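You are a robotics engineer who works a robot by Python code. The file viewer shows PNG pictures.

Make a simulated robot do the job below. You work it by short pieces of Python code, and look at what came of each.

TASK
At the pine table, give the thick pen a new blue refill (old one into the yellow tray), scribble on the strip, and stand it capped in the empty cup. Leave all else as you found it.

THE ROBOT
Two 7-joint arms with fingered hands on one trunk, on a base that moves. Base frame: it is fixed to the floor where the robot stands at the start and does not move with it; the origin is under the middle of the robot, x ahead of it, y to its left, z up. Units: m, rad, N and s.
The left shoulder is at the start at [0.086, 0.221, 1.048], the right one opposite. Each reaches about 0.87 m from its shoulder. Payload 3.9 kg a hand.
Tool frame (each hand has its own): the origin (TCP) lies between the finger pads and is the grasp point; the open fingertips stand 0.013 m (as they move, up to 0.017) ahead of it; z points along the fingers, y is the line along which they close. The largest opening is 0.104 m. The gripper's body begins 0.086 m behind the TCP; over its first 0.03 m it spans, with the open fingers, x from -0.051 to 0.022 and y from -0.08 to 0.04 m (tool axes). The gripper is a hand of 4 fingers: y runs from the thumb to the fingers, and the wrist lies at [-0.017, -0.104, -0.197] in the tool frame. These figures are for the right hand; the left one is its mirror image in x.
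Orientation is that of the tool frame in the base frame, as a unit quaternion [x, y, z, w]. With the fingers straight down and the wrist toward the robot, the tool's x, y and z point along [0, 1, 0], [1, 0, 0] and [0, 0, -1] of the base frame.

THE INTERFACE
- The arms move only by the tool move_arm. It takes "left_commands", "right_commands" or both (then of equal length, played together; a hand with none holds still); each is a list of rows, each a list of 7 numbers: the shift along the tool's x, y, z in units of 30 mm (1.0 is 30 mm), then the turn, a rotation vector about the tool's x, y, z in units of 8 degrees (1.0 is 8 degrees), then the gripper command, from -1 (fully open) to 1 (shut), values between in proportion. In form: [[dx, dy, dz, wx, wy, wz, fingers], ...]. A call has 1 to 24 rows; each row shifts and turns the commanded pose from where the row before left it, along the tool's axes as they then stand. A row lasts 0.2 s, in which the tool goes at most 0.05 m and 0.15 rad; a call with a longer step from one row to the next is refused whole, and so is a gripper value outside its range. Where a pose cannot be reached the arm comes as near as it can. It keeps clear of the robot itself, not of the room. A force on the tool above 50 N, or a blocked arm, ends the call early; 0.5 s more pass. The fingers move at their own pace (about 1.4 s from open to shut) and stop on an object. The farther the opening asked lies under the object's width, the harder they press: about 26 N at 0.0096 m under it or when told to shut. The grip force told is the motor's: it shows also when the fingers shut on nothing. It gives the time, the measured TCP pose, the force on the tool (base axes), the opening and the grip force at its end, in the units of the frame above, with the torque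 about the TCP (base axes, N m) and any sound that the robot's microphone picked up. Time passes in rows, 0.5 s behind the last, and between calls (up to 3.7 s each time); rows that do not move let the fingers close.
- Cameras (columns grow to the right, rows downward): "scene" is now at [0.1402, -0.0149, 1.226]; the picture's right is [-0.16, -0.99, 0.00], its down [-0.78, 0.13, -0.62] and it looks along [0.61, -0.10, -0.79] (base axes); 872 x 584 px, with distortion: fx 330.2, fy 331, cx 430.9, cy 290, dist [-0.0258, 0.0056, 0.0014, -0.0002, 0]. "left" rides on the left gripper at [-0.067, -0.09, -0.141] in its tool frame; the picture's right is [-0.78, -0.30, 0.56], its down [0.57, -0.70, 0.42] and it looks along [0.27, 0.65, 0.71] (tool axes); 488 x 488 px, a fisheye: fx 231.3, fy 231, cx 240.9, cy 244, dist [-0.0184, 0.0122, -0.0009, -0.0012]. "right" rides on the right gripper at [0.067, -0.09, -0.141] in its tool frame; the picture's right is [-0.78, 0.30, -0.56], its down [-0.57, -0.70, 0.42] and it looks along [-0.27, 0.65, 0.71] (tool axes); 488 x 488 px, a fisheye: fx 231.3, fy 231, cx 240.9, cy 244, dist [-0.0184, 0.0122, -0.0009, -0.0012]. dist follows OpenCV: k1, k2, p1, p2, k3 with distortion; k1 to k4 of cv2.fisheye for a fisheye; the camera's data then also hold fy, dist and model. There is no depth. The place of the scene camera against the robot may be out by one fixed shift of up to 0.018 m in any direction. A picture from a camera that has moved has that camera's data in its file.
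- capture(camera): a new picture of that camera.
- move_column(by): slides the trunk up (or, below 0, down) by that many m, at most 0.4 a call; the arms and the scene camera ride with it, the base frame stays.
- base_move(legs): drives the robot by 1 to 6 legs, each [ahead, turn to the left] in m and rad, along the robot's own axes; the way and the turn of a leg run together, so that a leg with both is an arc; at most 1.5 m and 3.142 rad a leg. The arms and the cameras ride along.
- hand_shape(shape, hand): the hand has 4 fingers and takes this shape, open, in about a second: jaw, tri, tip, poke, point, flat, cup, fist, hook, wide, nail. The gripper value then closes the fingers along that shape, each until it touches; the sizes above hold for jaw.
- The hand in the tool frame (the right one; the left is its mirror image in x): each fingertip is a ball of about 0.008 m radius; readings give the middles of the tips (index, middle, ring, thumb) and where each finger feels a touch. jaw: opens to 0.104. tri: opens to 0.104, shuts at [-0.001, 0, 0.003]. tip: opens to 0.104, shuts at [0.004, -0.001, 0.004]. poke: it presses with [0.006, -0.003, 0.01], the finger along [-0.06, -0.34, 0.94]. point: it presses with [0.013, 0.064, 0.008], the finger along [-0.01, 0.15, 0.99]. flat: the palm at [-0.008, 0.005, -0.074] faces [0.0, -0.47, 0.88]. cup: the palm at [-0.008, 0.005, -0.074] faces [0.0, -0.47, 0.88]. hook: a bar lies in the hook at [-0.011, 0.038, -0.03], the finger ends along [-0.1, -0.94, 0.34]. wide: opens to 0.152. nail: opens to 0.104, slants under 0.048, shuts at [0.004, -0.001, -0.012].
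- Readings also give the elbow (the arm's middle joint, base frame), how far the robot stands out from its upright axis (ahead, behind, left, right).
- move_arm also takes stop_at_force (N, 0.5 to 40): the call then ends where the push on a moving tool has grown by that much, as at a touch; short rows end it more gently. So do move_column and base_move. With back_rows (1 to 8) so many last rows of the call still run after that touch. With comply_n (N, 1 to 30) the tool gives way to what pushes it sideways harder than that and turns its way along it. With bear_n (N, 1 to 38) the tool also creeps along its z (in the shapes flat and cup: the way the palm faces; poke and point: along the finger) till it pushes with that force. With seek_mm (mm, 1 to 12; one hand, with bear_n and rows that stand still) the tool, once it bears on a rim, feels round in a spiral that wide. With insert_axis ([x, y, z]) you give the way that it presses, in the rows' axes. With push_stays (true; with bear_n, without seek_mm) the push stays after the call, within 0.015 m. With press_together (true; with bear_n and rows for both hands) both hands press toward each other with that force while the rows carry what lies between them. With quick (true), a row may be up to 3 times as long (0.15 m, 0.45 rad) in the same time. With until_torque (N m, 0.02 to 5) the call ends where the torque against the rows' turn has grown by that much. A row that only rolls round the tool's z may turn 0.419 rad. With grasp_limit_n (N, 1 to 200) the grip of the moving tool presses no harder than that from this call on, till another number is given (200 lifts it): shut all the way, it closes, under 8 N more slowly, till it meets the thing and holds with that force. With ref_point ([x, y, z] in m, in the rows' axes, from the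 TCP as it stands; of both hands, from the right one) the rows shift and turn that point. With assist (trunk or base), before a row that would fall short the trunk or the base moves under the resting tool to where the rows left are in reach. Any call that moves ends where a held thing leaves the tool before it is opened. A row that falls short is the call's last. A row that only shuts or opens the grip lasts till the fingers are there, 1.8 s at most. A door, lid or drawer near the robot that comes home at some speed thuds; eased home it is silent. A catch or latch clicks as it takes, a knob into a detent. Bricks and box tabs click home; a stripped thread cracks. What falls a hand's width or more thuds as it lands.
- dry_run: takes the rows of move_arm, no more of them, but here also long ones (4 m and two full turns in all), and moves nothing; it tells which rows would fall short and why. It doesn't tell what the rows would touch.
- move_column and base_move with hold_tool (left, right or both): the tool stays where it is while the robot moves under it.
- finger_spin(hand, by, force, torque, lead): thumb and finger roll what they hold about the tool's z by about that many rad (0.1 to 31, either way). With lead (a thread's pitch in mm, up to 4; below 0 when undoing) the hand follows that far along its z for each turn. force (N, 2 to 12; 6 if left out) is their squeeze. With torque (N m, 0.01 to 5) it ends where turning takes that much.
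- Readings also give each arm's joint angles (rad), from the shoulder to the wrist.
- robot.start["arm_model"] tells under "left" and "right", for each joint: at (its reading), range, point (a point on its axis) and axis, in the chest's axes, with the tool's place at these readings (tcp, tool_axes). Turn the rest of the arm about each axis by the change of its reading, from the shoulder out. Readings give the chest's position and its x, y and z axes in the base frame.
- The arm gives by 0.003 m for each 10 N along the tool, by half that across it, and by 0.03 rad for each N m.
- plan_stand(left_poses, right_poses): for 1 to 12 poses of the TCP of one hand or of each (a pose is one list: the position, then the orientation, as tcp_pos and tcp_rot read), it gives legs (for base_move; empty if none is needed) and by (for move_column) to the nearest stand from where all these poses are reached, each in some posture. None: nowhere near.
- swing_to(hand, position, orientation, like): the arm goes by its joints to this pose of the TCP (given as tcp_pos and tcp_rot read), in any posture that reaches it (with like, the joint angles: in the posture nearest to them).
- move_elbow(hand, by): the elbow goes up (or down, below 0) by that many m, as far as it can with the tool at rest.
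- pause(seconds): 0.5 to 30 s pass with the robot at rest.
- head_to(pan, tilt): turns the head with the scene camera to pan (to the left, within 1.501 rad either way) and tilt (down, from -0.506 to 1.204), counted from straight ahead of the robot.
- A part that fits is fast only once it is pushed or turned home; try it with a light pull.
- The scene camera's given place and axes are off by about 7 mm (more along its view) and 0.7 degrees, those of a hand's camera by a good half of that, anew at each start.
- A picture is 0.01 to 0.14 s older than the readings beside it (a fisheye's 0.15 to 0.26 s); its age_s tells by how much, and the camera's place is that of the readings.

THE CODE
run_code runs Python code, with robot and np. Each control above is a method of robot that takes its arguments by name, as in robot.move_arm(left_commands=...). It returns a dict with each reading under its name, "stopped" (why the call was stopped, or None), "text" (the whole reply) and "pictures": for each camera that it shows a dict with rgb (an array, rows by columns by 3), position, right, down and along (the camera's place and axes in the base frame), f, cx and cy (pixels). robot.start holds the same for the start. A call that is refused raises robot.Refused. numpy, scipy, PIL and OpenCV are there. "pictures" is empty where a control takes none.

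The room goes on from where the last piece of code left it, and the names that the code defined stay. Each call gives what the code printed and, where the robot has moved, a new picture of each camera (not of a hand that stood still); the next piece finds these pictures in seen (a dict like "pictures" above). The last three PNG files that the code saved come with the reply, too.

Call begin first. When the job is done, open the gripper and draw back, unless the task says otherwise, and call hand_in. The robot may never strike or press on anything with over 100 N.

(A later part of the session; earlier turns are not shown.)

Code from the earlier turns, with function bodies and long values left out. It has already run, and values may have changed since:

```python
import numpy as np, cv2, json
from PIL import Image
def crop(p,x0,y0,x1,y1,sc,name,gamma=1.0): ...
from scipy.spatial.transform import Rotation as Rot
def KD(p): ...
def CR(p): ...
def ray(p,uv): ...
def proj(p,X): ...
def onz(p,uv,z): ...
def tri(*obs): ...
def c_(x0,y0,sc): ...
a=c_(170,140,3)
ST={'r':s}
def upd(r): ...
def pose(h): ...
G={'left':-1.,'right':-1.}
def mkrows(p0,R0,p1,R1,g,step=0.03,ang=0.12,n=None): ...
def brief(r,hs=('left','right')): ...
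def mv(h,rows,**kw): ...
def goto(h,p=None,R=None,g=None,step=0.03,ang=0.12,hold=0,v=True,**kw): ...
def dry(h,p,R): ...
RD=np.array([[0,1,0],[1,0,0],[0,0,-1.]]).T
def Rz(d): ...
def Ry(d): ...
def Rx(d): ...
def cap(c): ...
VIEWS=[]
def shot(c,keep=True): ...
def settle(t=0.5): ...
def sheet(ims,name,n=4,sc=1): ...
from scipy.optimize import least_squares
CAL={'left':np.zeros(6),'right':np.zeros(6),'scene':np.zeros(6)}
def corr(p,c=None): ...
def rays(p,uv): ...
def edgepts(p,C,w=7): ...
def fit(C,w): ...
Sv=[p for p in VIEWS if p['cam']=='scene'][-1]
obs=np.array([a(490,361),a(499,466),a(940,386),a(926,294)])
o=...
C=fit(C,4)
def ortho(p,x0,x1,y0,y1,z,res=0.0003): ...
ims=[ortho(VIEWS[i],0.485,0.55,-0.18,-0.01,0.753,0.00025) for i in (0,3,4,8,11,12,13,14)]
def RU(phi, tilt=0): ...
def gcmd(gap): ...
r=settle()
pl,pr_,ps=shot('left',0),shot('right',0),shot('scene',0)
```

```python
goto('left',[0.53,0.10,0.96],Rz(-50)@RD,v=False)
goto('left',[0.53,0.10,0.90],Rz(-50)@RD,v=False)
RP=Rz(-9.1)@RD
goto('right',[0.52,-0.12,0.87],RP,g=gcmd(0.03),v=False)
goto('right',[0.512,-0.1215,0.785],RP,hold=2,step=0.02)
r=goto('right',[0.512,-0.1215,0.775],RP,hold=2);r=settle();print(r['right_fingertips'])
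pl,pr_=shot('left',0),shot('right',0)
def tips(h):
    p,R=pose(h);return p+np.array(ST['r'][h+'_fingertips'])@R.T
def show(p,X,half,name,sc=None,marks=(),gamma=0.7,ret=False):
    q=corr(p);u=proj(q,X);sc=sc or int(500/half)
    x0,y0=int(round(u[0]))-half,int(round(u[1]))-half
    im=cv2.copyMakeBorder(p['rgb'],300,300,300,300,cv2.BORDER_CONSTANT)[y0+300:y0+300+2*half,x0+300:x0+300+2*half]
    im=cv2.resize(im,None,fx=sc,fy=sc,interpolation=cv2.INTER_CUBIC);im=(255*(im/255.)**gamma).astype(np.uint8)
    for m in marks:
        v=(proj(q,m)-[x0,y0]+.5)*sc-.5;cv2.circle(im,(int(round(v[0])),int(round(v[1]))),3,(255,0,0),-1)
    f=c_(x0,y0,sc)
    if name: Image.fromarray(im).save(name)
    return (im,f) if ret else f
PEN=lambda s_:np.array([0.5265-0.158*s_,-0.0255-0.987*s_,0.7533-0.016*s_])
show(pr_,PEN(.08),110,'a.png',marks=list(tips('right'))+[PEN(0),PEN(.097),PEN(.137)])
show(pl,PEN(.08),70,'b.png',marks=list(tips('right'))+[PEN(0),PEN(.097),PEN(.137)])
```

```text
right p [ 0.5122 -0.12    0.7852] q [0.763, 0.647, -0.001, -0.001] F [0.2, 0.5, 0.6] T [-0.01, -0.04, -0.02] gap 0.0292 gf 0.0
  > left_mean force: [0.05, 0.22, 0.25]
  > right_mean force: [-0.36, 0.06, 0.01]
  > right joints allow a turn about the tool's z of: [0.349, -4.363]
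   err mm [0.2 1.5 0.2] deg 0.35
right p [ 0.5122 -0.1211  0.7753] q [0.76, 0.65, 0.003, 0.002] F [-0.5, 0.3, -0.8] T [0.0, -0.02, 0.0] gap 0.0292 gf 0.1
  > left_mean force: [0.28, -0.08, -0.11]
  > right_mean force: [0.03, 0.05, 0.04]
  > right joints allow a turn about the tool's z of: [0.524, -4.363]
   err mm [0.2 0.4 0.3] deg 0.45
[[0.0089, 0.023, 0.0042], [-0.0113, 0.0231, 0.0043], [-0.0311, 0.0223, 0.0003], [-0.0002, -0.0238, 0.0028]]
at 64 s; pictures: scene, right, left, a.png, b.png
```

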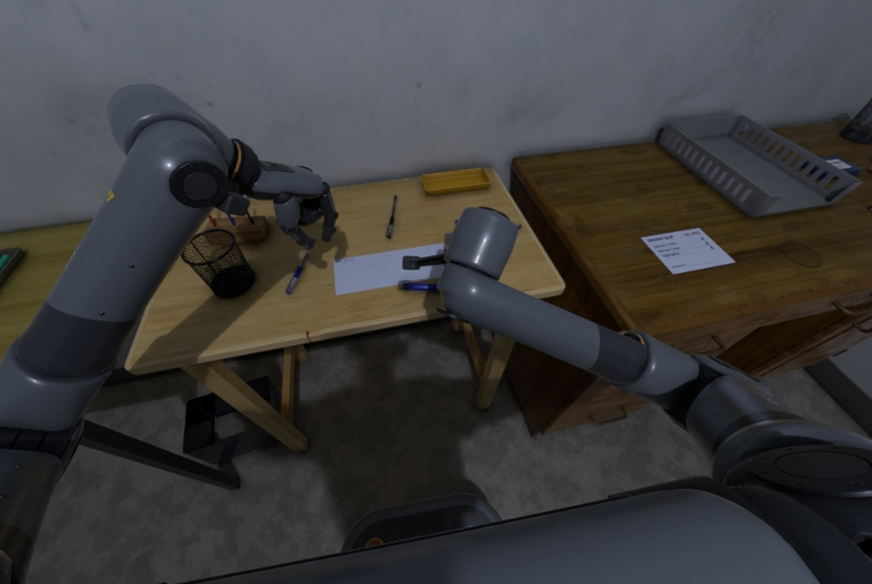

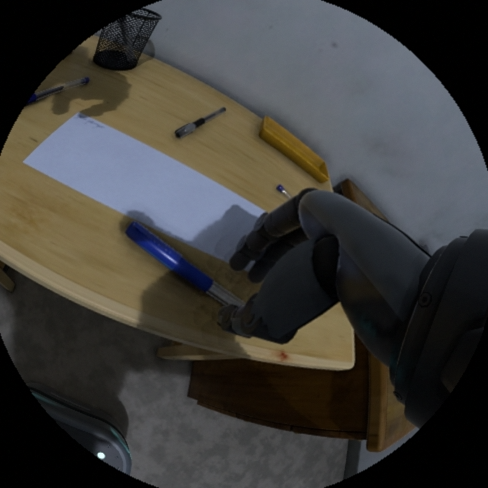

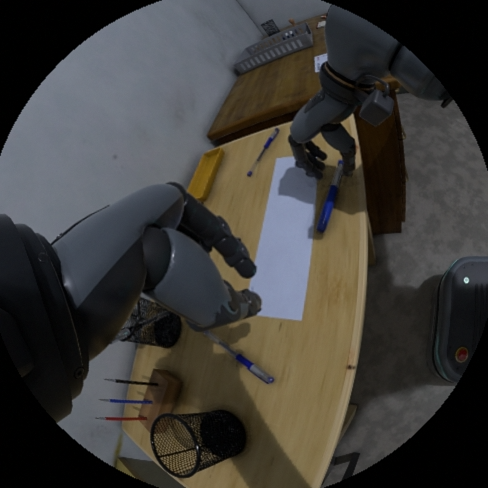

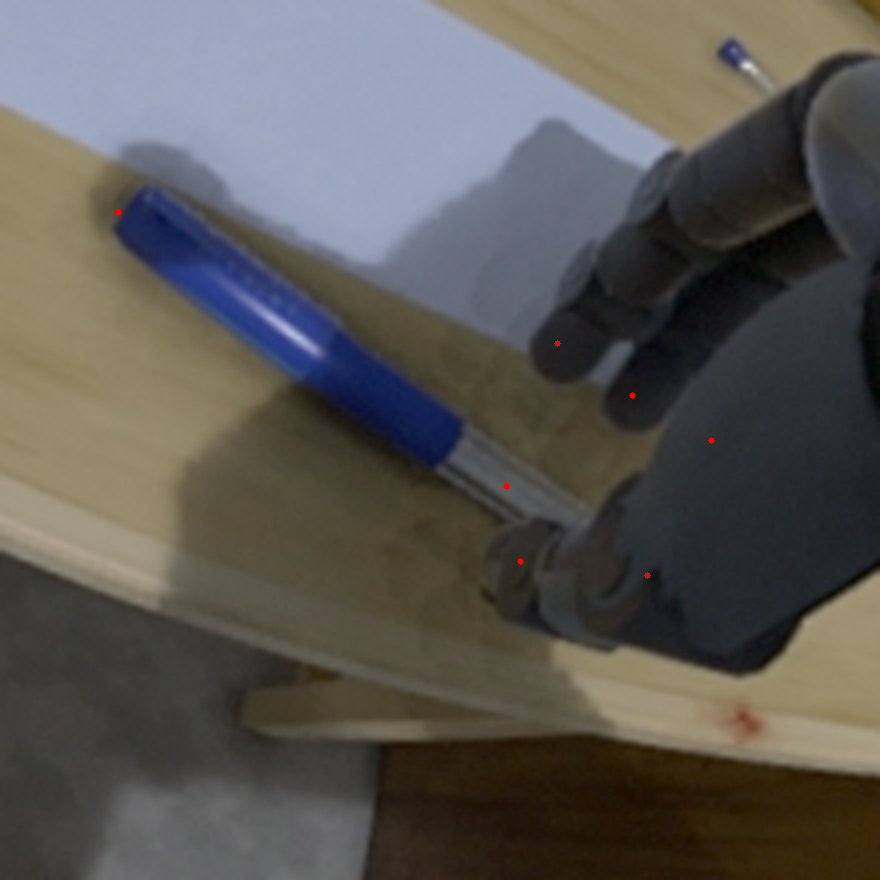

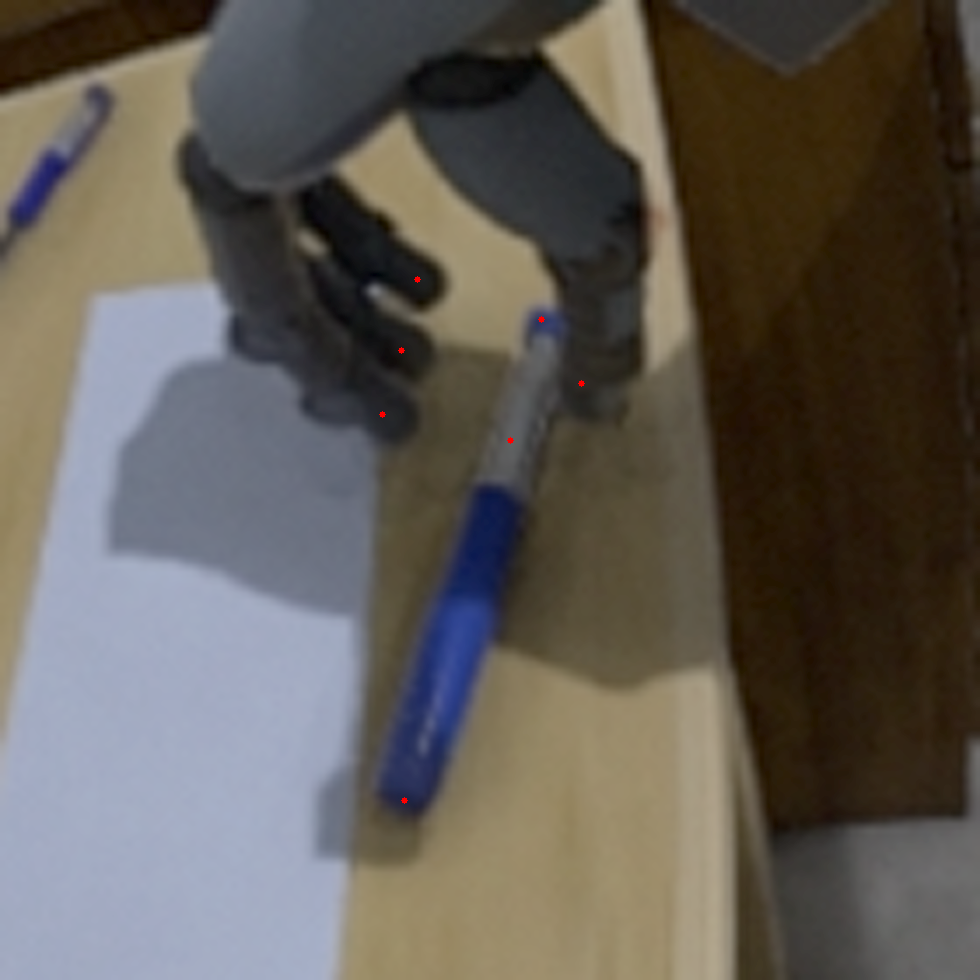

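```python
r=goto('right',[0.512,-0.1215,0.762],RP,step=0.005,stop_at_force=3)
r=goto('right',[0.512,-0.1215,0.753],RP,step=0.001,stop_at_force=2.5)
r=settle();brief(r,('right',));print(r['right_fingertips'])
```

```text
right p [ 0.5122 -0.124   0.7611] q [0.759, 0.651, -0.001, -0.001] F [0.5, -0.3, 0.4] T [0.0, -0.02, 0.02] gap 0.0292 gf 0.2
  > right joints allow a turn about the tool's z of: [0.524, -4.363]
   err mm [ 0.2 -2.5 -0.9] deg 0.38
right p [ 0.512  -0.1214  0.7578] q [0.762, 0.648, 0.0, -0.002] F [0.4, -0.2, 0.7] T [-0.02, -0.01, 0.05] gap 0.0294 gf 0.1
STOPPED stopped in row 7 (right hand): the force on the tool changed by as much as was asked; the commanded pose now lies on the row's line, as far along as the tool got
  > right_touch: [-, -, -, [0.0045, -0.0282, 0.0128]]
  > right joints allow a turn about the tool's z of: [0.524, -4.363]
  > stopped in row 7 (right hand): the force on the tool changed by as much as was asked; the commanded pose now lies on the row's line, as far along as the tool got
   err mm [0.  0.1 4.8] deg 0.27
right p [ 0.5119 -0.1214  0.7579] q [0.762, 0.648, 0.0, -0.002] F [0.3, 0.5, 0.6] T [0.03, 0.02, 0.02] gap 0.0293 gf 0.0
  > left_mean force: [-0.05, -0.47, -0.36]
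  > right_mean force: [0.06, -0.06, 1.19]
  > right_touch: [-, -, -, [0.0041, -0.0279, 0.013]]
[[0.0089, 0.023, 0.0042], [-0.0113, 0.0231, 0.0043], [-0.0311, 0.0223, 0.0003], [-0.0002, -0.0238, 0.0028]]
at 67 s; pictures: scene, right
```

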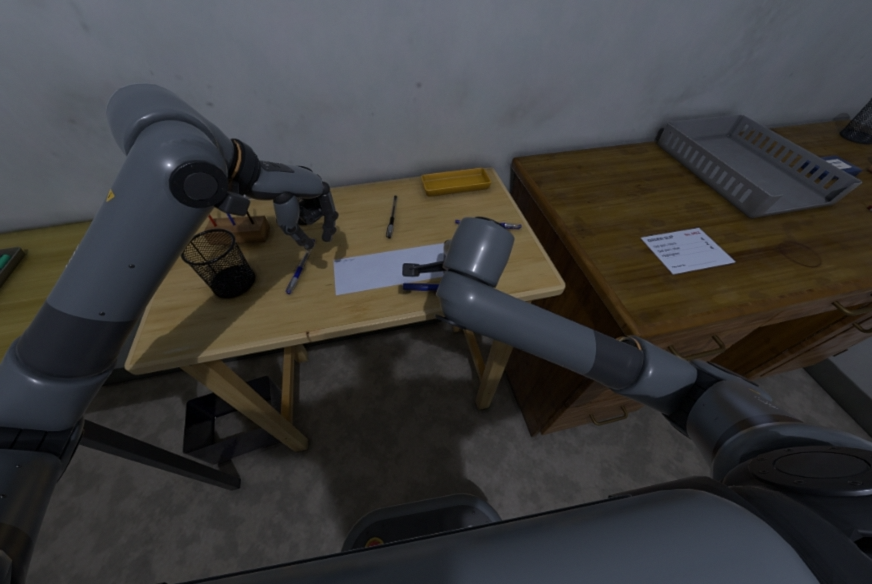

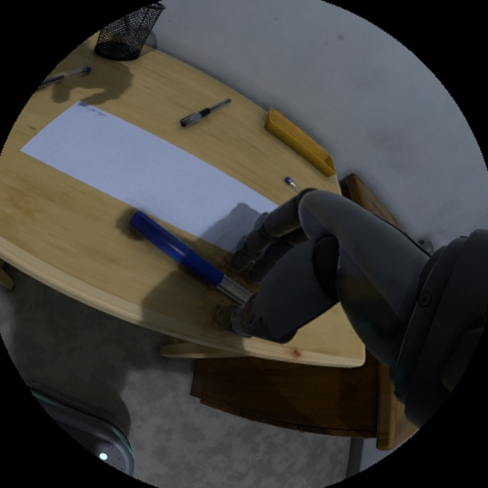

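```python
def rel(h,d=(0,0,0),w=(0,0,0),g=None,n=1,hold=0,frame='base',**kw):
    p,R=pose(h);g=G[h] if g is None else g
    d=np.array(d,float);w=np.radians(np.array(w,float))
    if frame=='base': d=R.T@d;w=R.T@w
    rows=mkrows(np.zeros(3),np.eye(3),d,Rot.from_rotvec(w).as_matrix(),g,n=n)+[[0,0,0,0,0,0,g]]*hold
    return mv(h,rows,**kw)
r=rel('right',(0,0,0.0006))
r=rel('right',g=gcmd(0.016),hold=1)
r=rel('right',g=1,hold=3,grasp_limit_n=14);brief(r,('right',));print(r['right_fingertips'])
r=rel('right',(0,0,0.03),n=5,hold=2);brief(r,('right',));print(r['right_fingertips'])
pl,pr_=shot('left',0),shot('right',0)
show(pr_,PEN(.08)+[0,0,.03],110,'a.png');show(pl,PEN(.08)+[0,0,.03],70,'b.png')
```

```text
right p [ 0.5102 -0.1214  0.7599] q [0.762, 0.648, 0.001, -0.001] F [-1.8, 0.8, 2.7] T [-0.04, 0.03, -0.01] gap 0.0042 gf 5.5
  > left_mean force: [0.07, 0.21, 0.28]
  > right_mean force: [-0.09, 0.09, 2.16]
  > right_touch: [[0.0084, 0.0036, 0.0055], [-0.011, 0.0018, 0.0054], [-0.0285, -0.0002, 0.0057], [-0.0008, -0.0069, 0.0054]]
  > right joints allow a turn about the tool's z of: [0.524, -4.363]
[[0.0081, 0.0091, 0.0041], [-0.0113, 0.0076, 0.0024], [-0.0295, 0.0033, 0.0003], [0.0001, -0.0126, 0.002]]
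right p [ 0.5109 -0.123   0.7804] q [0.762, 0.647, 0.001, -0.001] F [-0.4, 0.6, 0.6] T [0.02, 0.01, 0.01] gap 0.0002 gf 10.6
STOPPED stopped in row 5 (right hand): the held thing left the tool; the commanded pose is now the measured one
  > right joints allow a turn about the tool's z of: [0.349, -4.363]
  > stopped in row 5 (right hand): the held thing left the tool; the commanded pose is now the measured one
[[0.0063, 0.0041, 0.0029], [-0.0109, 0.0042, 0.0032], [-0.0295, 0.0033, 0.0003], [-0.0005, -0.0056, 0.0013]]
at 72 s; pictures: scene, right, a.png, b.png
```

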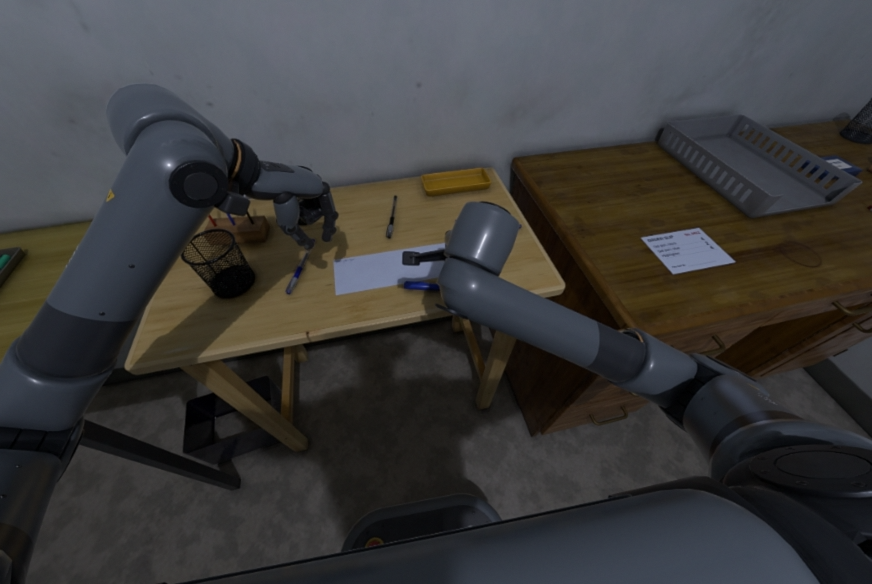

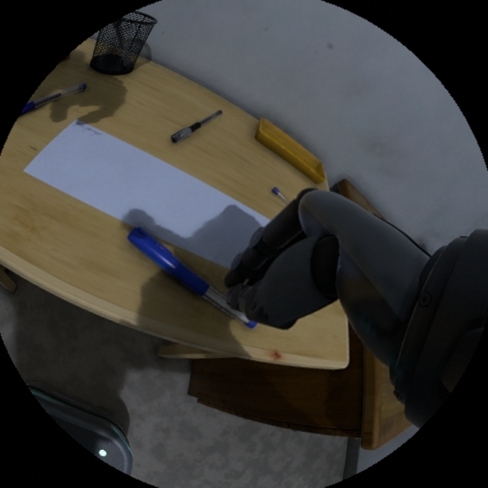

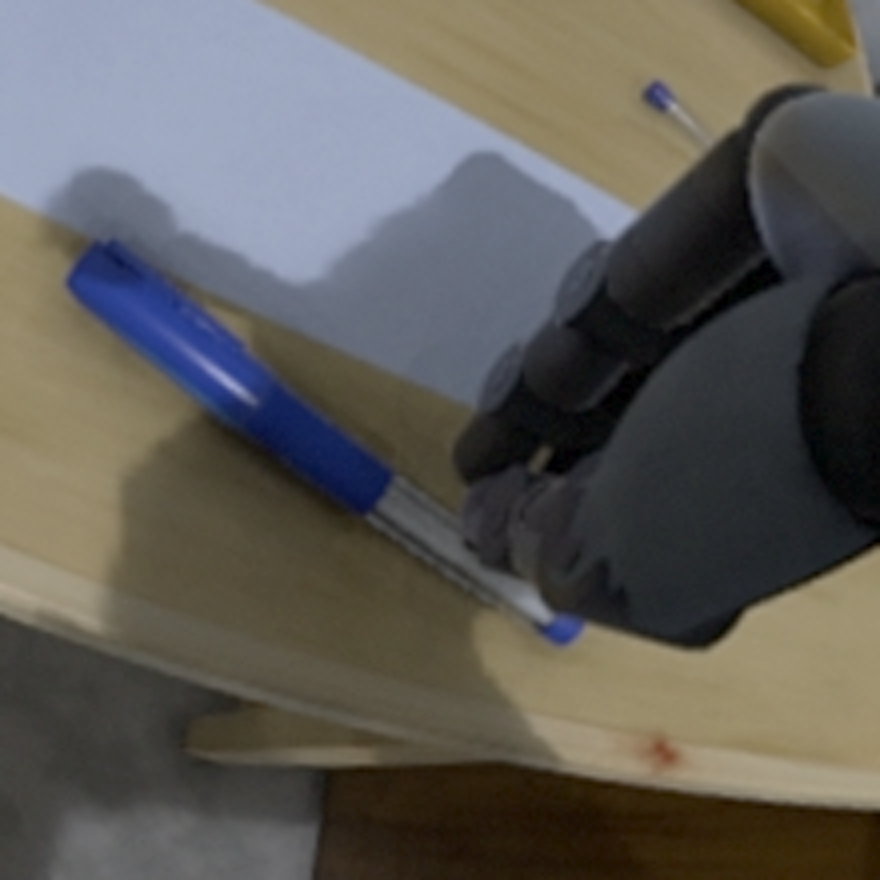

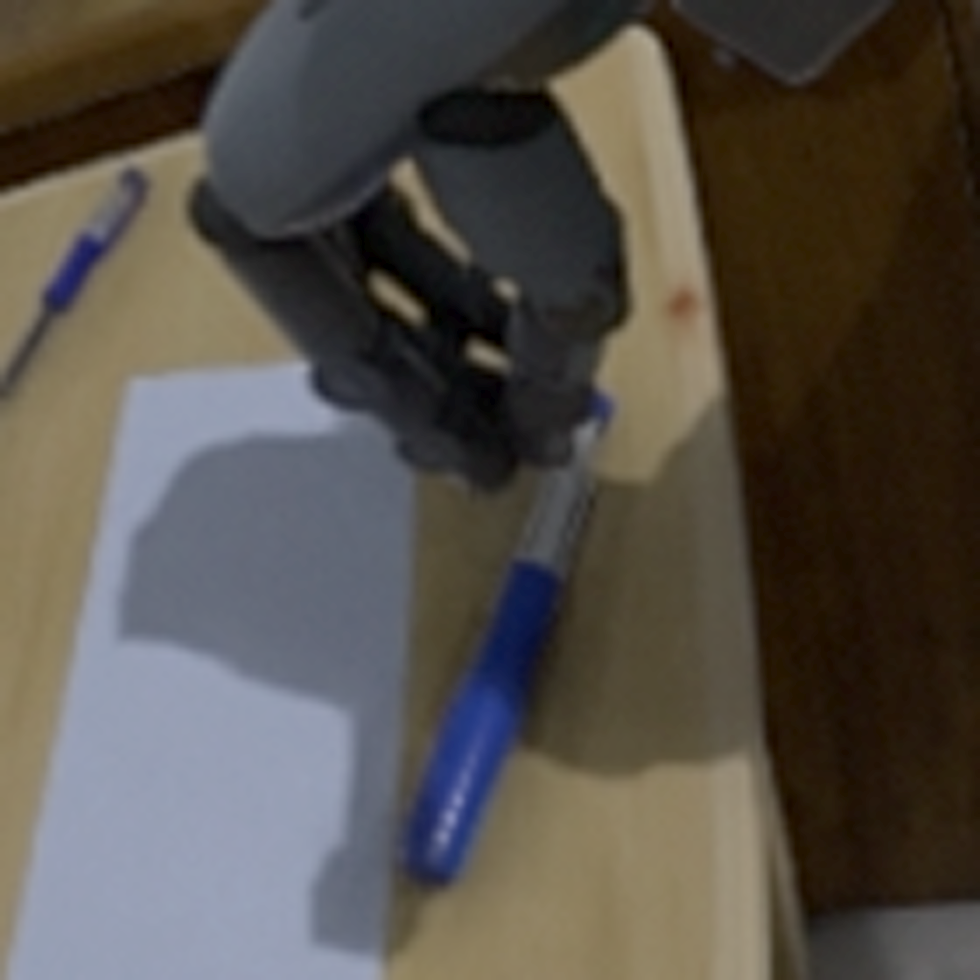

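```python
r=goto('right',[0.516,-0.10,0.80],RP,g=gcmd(0.03),v=False,grasp_limit_n=200)
r=upd(robot.hand_shape(shape='nail',hand='right'));G['right']=-1
r=rel('right',g=gcmd(0.024),hold=4);r=settle();brief(r,('right',));print(r['right_fingertips'])
pl,pr_=shot('left',0),shot('right',0)
ims=[ortho(p,0.485,0.55,-0.18,-0.01,0.752,0.00025) for p in (pr_,pl)]
sheet(ims,'a.png',1,2)
show(pl,pose('right')[0],70,'b.png',marks=list(tips('right')))
```

```text
right p [ 0.5159 -0.0995  0.8002] q [0.762, 0.647, 0.001, -0.001] F [-0.6, -0.4, 0.1] T [-0.02, 0.02, -0.05] gap 0.0244 gf 0.0
  > left_mean force: [-0.2, 0.24, 0.24]
  > right_mean force: [0.21, -0.28, -0.05]
[[0.0094, 0.0192, -0.0117], [-0.0116, -0.0047, -0.0447], [-0.0308, -0.0069, -0.0538], [0.0013, -0.0208, -0.0139]]
at 77 s; pictures: scene, right, a.png, b.png
```

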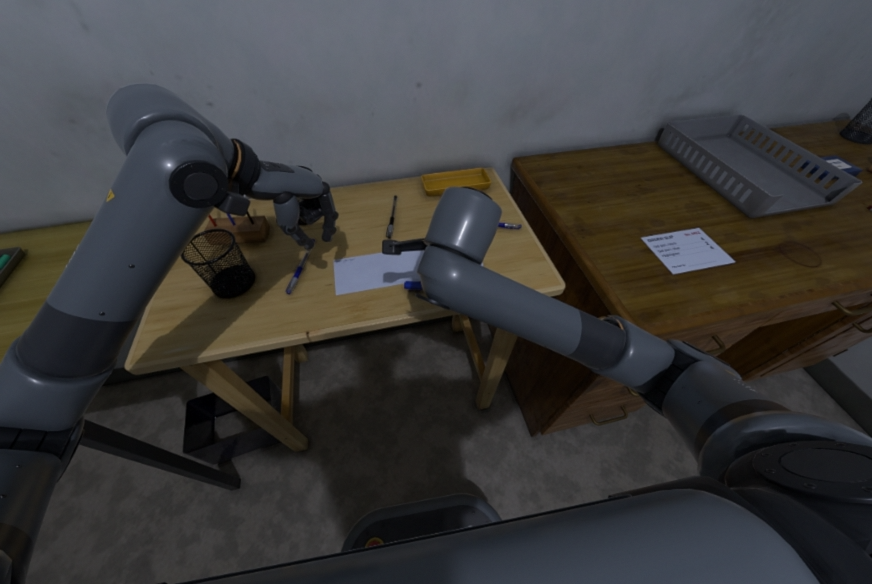

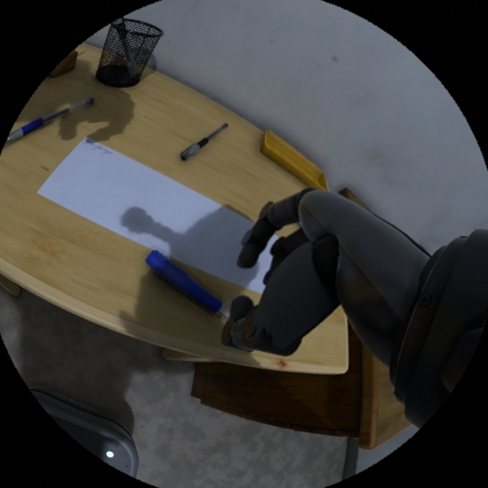

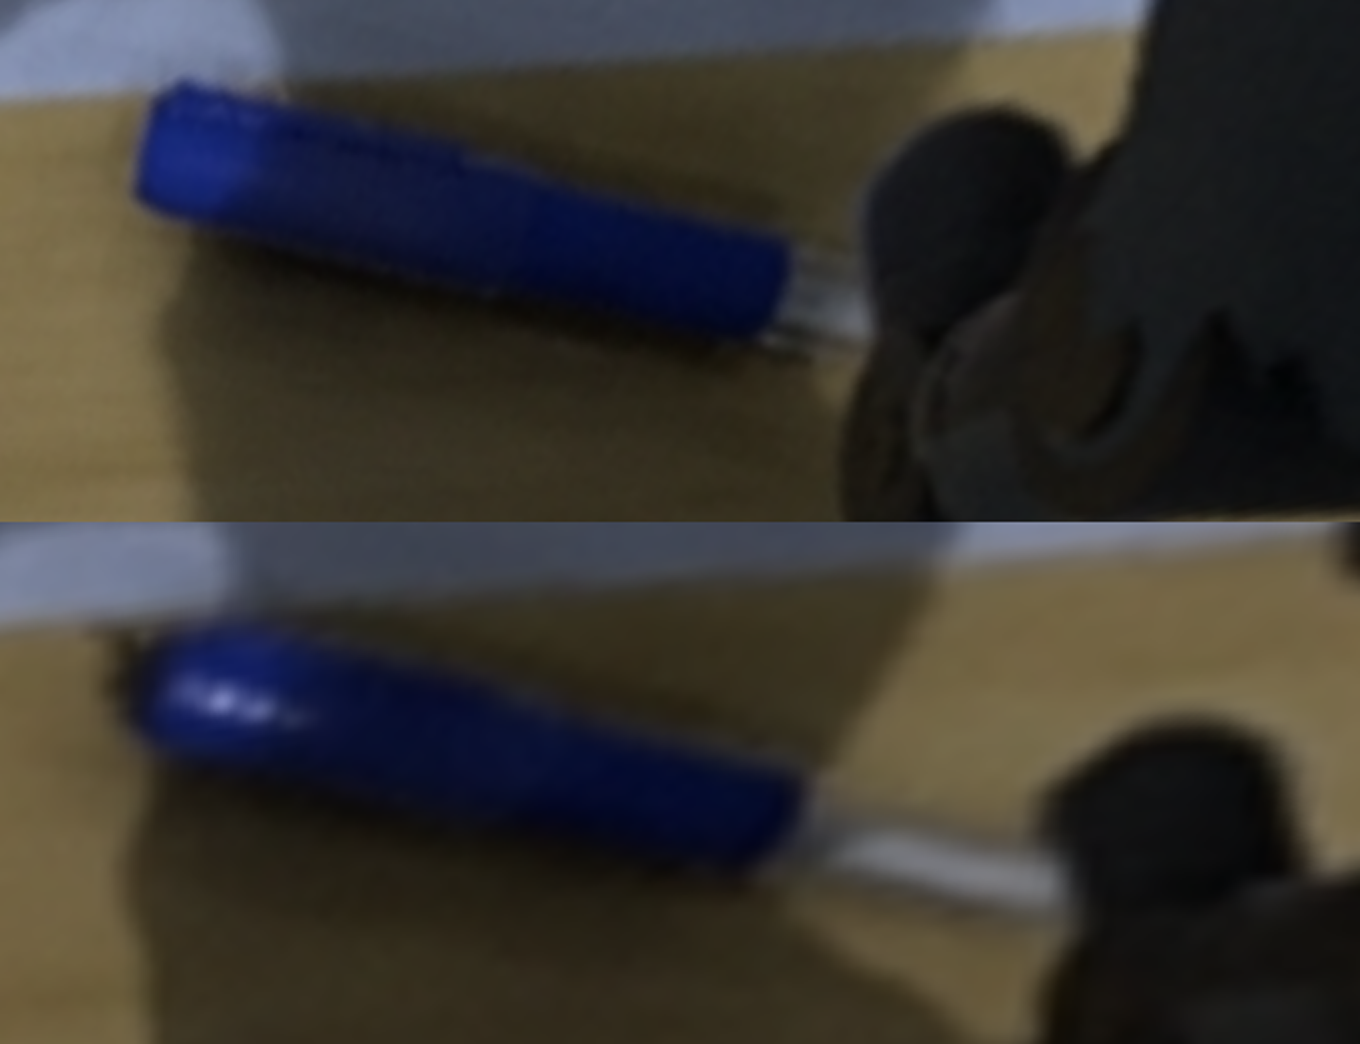

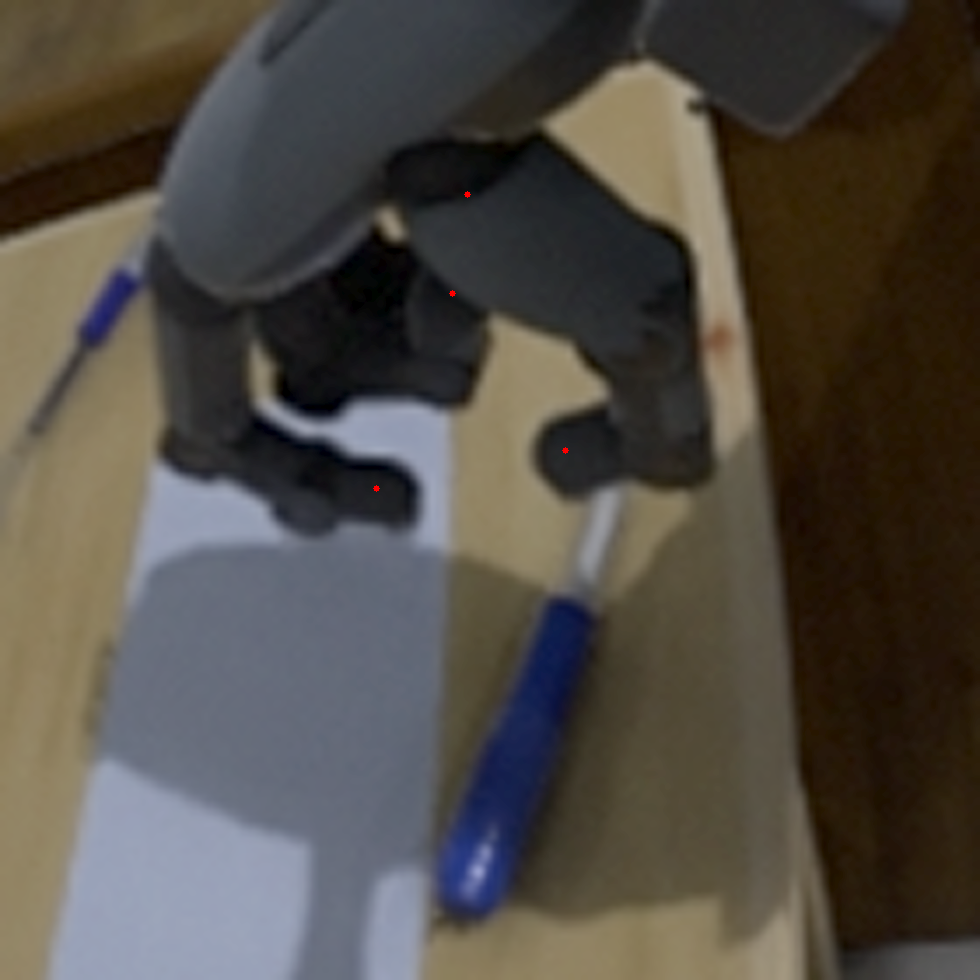

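```python
def gotoP(h,P,R,off,**kw): return goto(h,np.array(P)-R@np.array(off),R,**kw)
RN=Rz(-18)@RD
offN=[0.005,-0.001,-0.0125]
r=gotoP('right',[0.5181,-0.0865,0.785],RN,offN,hold=2,step=0.015)
r=gotoP('right',[0.5181,-0.0865,0.762],RN,offN,hold=2,step=0.005,stop_at_force=3)
pl,pr_=shot('left',0),shot('right',0)
show(pl,pose('right')[0],60,'b.png',marks=list(tips('right')));show(pr_,pose('right')[0],80,'a.png',marks=list(tips('right')))
```

```text
right p [ 0.5176 -0.0915  0.7724] q [0.808, 0.589, -0.003, -0.001] F [-0.5, -0.5, -0.7] T [0.0, -0.01, -0.02] gap 0.0244 gf 0.0
  > left_mean force: [0.0, -0.04, -0.04]
  > right_mean force: [-0.09, -0.44, -0.13]
  > right joints allow a turn about the tool's z of: [1.222, -4.538]
   err mm [ 0.094   0.0643 -0.1   ] deg 0.41
right p [ 0.5179 -0.0914  0.7497] q [0.81, 0.586, 0.001, 0.003] F [0.6, 0.8, -0.5] T [-0.02, -0.02, 0.0] gap 0.0244 gf 0.1
  > left_mean force: [0.08, 0.33, -0.22]
  > right_mean force: [-0.32, 0.31, -0.22]
  > right joints allow a turn about the tool's z of: [0.349, -4.538]
   err mm [0.394  0.1643 0.2   ] deg 0.43
at 79 s; pictures: scene, right, b.png, a.png
```

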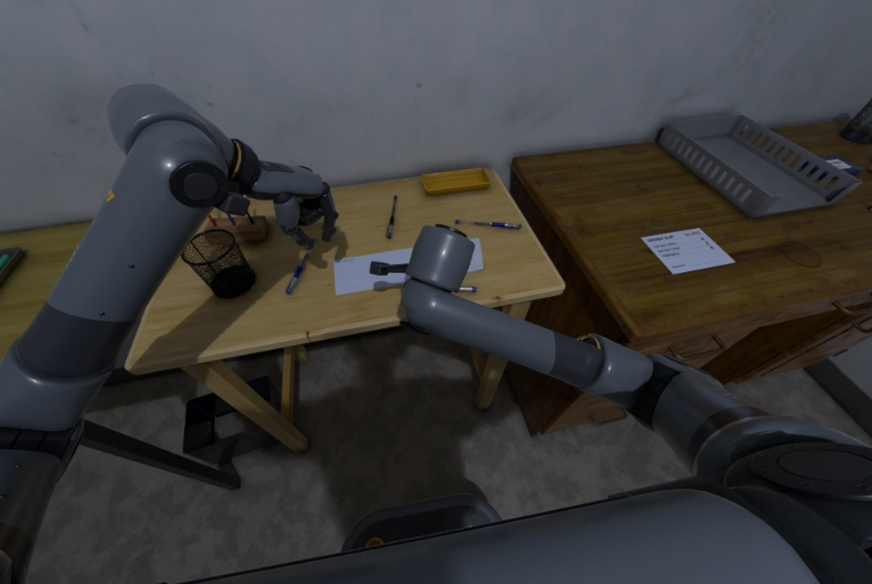

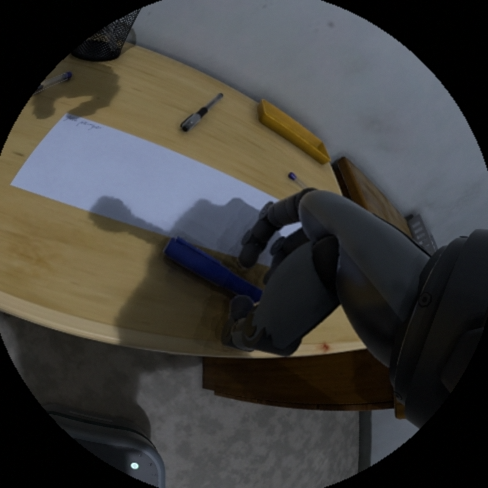

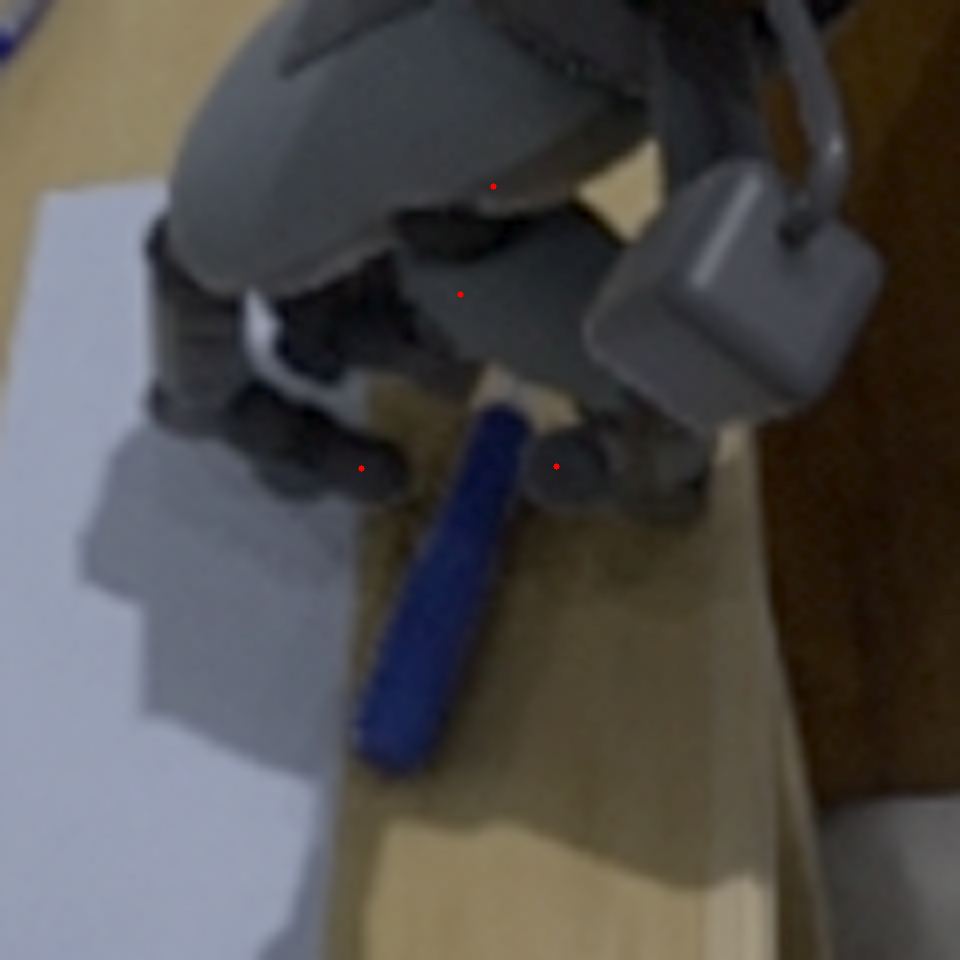

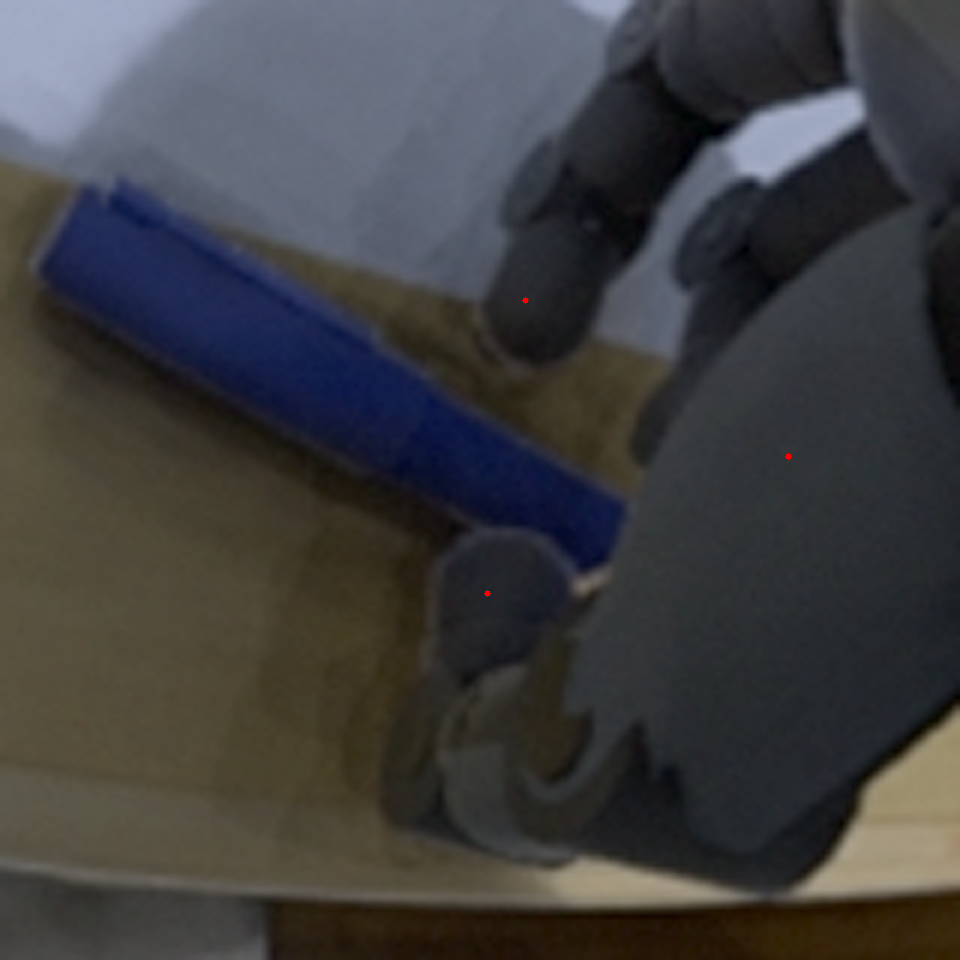

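```python
r=rel('right',(0,0,-0.012),n=10,stop_at_force=2.5);brief(r,('right',))
r=rel('right',hold=2,bear_n=3);brief(r,('right',))
r=rel('right',g=1,hold=8,bear_n=3,grasp_limit_n=5);brief(r,('right',));print(r['right_fingertips'])
pl,pr_=shot('left',0),shot('right',0)
show(pl,pose('right')[0],60,'b.png');show(pr_,pose('right')[0],80,'a.png')
```

```text
right p [ 0.5184 -0.0909  0.7417] q [0.809, 0.587, 0.002, 0.002] F [-0.3, -0.2, 1.9] T [0.01, 0.0, 0.02] gap 0.0244 gf 0.1
STOPPED stopped in row 10 (right hand): the force on the tool changed by as much as was asked; the commanded pose now lies on the row's line, as far along as the tool got
  > right_touch: [-, -, -, [0.0062, -0.0153, -0.0036]]
  > right joints allow a turn about the tool's z of: [0.349, -4.538]
  > stopped in row 10 (right hand): the force on the tool changed by as much as was asked; the commanded pose now lies on the row's line, as far along as the tool got
right p [ 0.5183 -0.0912  0.7414] q [0.81, 0.586, 0.002, 0.002] F [0.2, 0.4, 1.7] T [0.02, 0.01, -0.04] gap 0.025 gf 0.0
  > left_mean force: [-0.08, -0.18, 0.12]
  > right_mean force: [0.24, 0.03, 1.96]
  > right_touch: [[0.0102, 0.0165, -0.0046], -, -, [0.0058, -0.0147, -0.0049]]
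  > right joints allow a turn about the tool's z of: [0.349, -4.538]
right p [ 0.5187 -0.0916  0.7395] q [0.81, 0.586, 0.002, 0.003] F [0.9, -0.4, 3.3] T [-0.02, -0.01, -0.02] gap 0.0077 gf 4.7
  > left_mean force: [0.0, 0.11, 0.12]
  > right_mean force: [0.23, -0.19, 2.87]
  > right_touch: [[0.0074, 0.0052, -0.0091], -, -, [0.0016, -0.0084, -0.0125]]
  > right joints allow a turn about the tool's z of: [0.349, -4.538]
[[0.0082, 0.0082, -0.0124], [-0.0119, -0.0027, -0.0547], [-0.0295, -0.0055, -0.062], [-0.0003, -0.0147, -0.0142]]
at 85 s; pictures: scene, right, b.png, a.png
```

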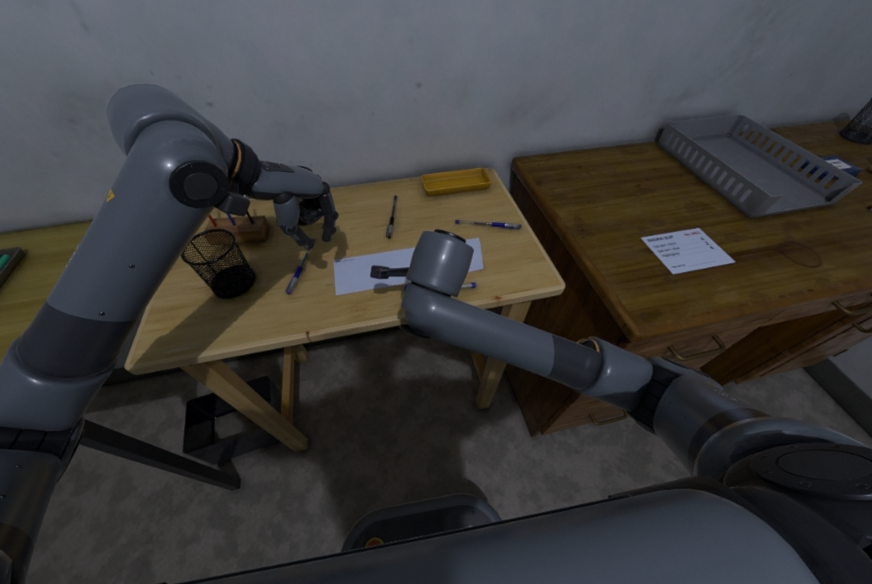

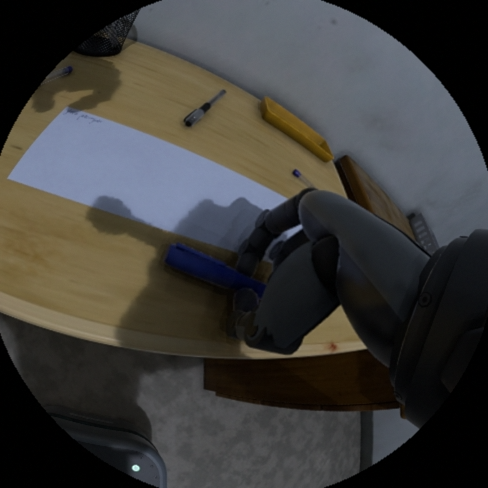

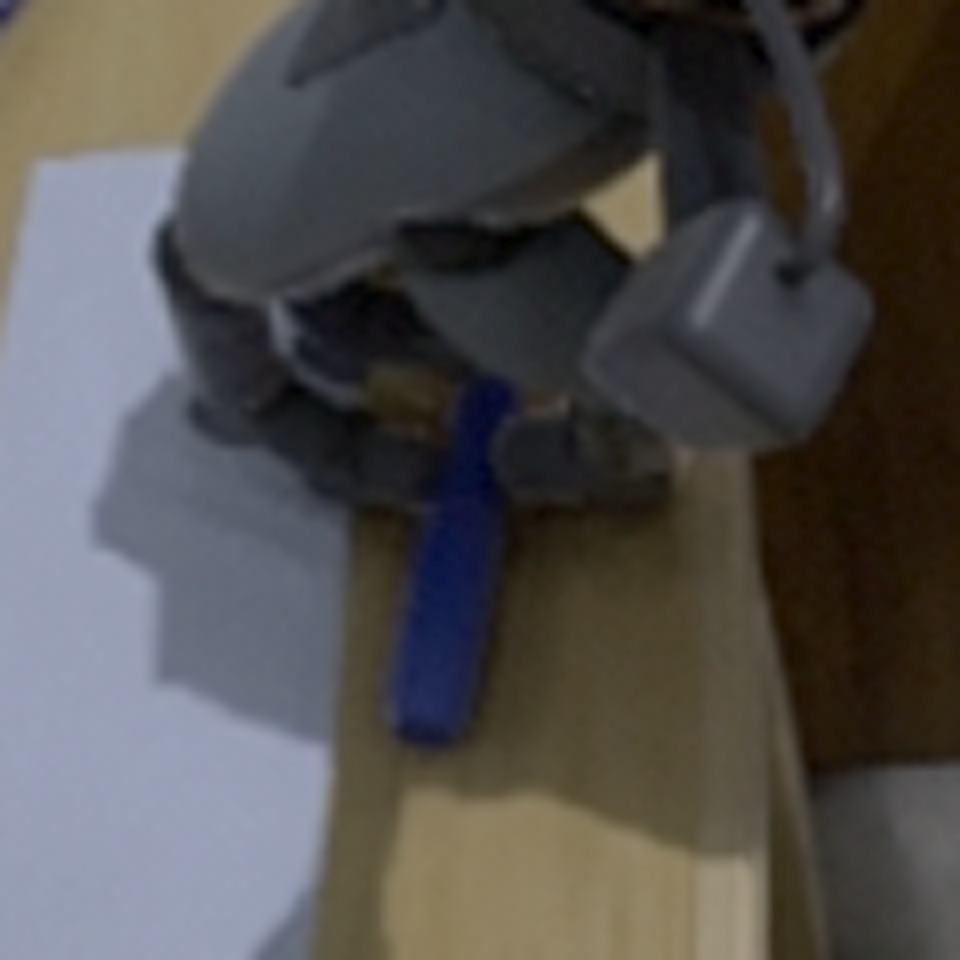

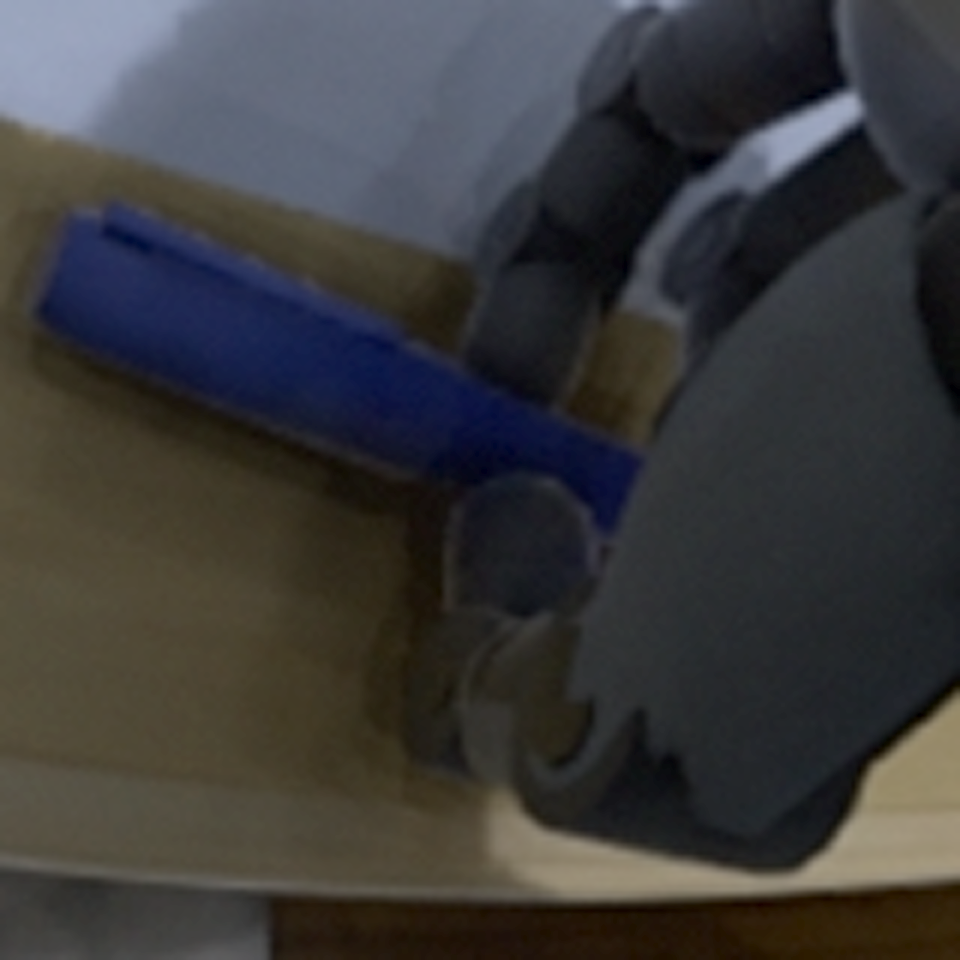

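```python
r=rel('right',(0,0,0.02),n=4,hold=2);brief(r,('right',));print(r['right_fingertips'])
r=settle(1.5);brief(r,('right',));print(r['right_fingertips'])
pl,pr_=shot('left',0),shot('right',0)
show(pl,pose('right')[0],60,'b.png');show(pr_,pose('right')[0],80,'a.png')
```

```text
right p [ 0.5173 -0.0918  0.7588] q [0.81, 0.587, 0.0, 0.003] F [-1.5, -1.0, 0.1] T [-0.04, 0.02, -0.01] gap 0.0075 gf 5.4
  > left_mean force: [-0.09, 0.89, 0.19]
  > right_mean force: [-0.01, -0.24, -0.12]
  > right_touch: [[0.0064, 0.0029, -0.0131], -, -, [0.0016, -0.0081, -0.0131]]
  > right joints allow a turn about the tool's z of: [0.349, -4.538]
[[0.0082, 0.0082, -0.0124], [-0.0105, -0.0034, -0.0558], [-0.03, -0.0055, -0.0627], [-0.0003, -0.0147, -0.0142]]
right p [ 0.5173 -0.0919  0.7586] q [0.81, 0.587, 0.0, 0.003] F [0.1, 0.3, 0.1] T [-0.02, -0.03, 0.03] gap 0.0075 gf 5.1
  > left_mean force: [0.12, -0.31, 0.09]
  > right_mean force: [0.15, -0.07, -0.51]
  > right_touch: [[0.0062, 0.0028, -0.0119], -, -, [0.0026, -0.0079, -0.0128]]
[[0.0082, 0.0082, -0.0124], [-0.0105, -0.0034, -0.0558], [-0.03, -0.0055, -0.0627], [-0.0003, -0.0147, -0.0142]]
at 88 s; pictures: scene, right, b.png, a.png
```

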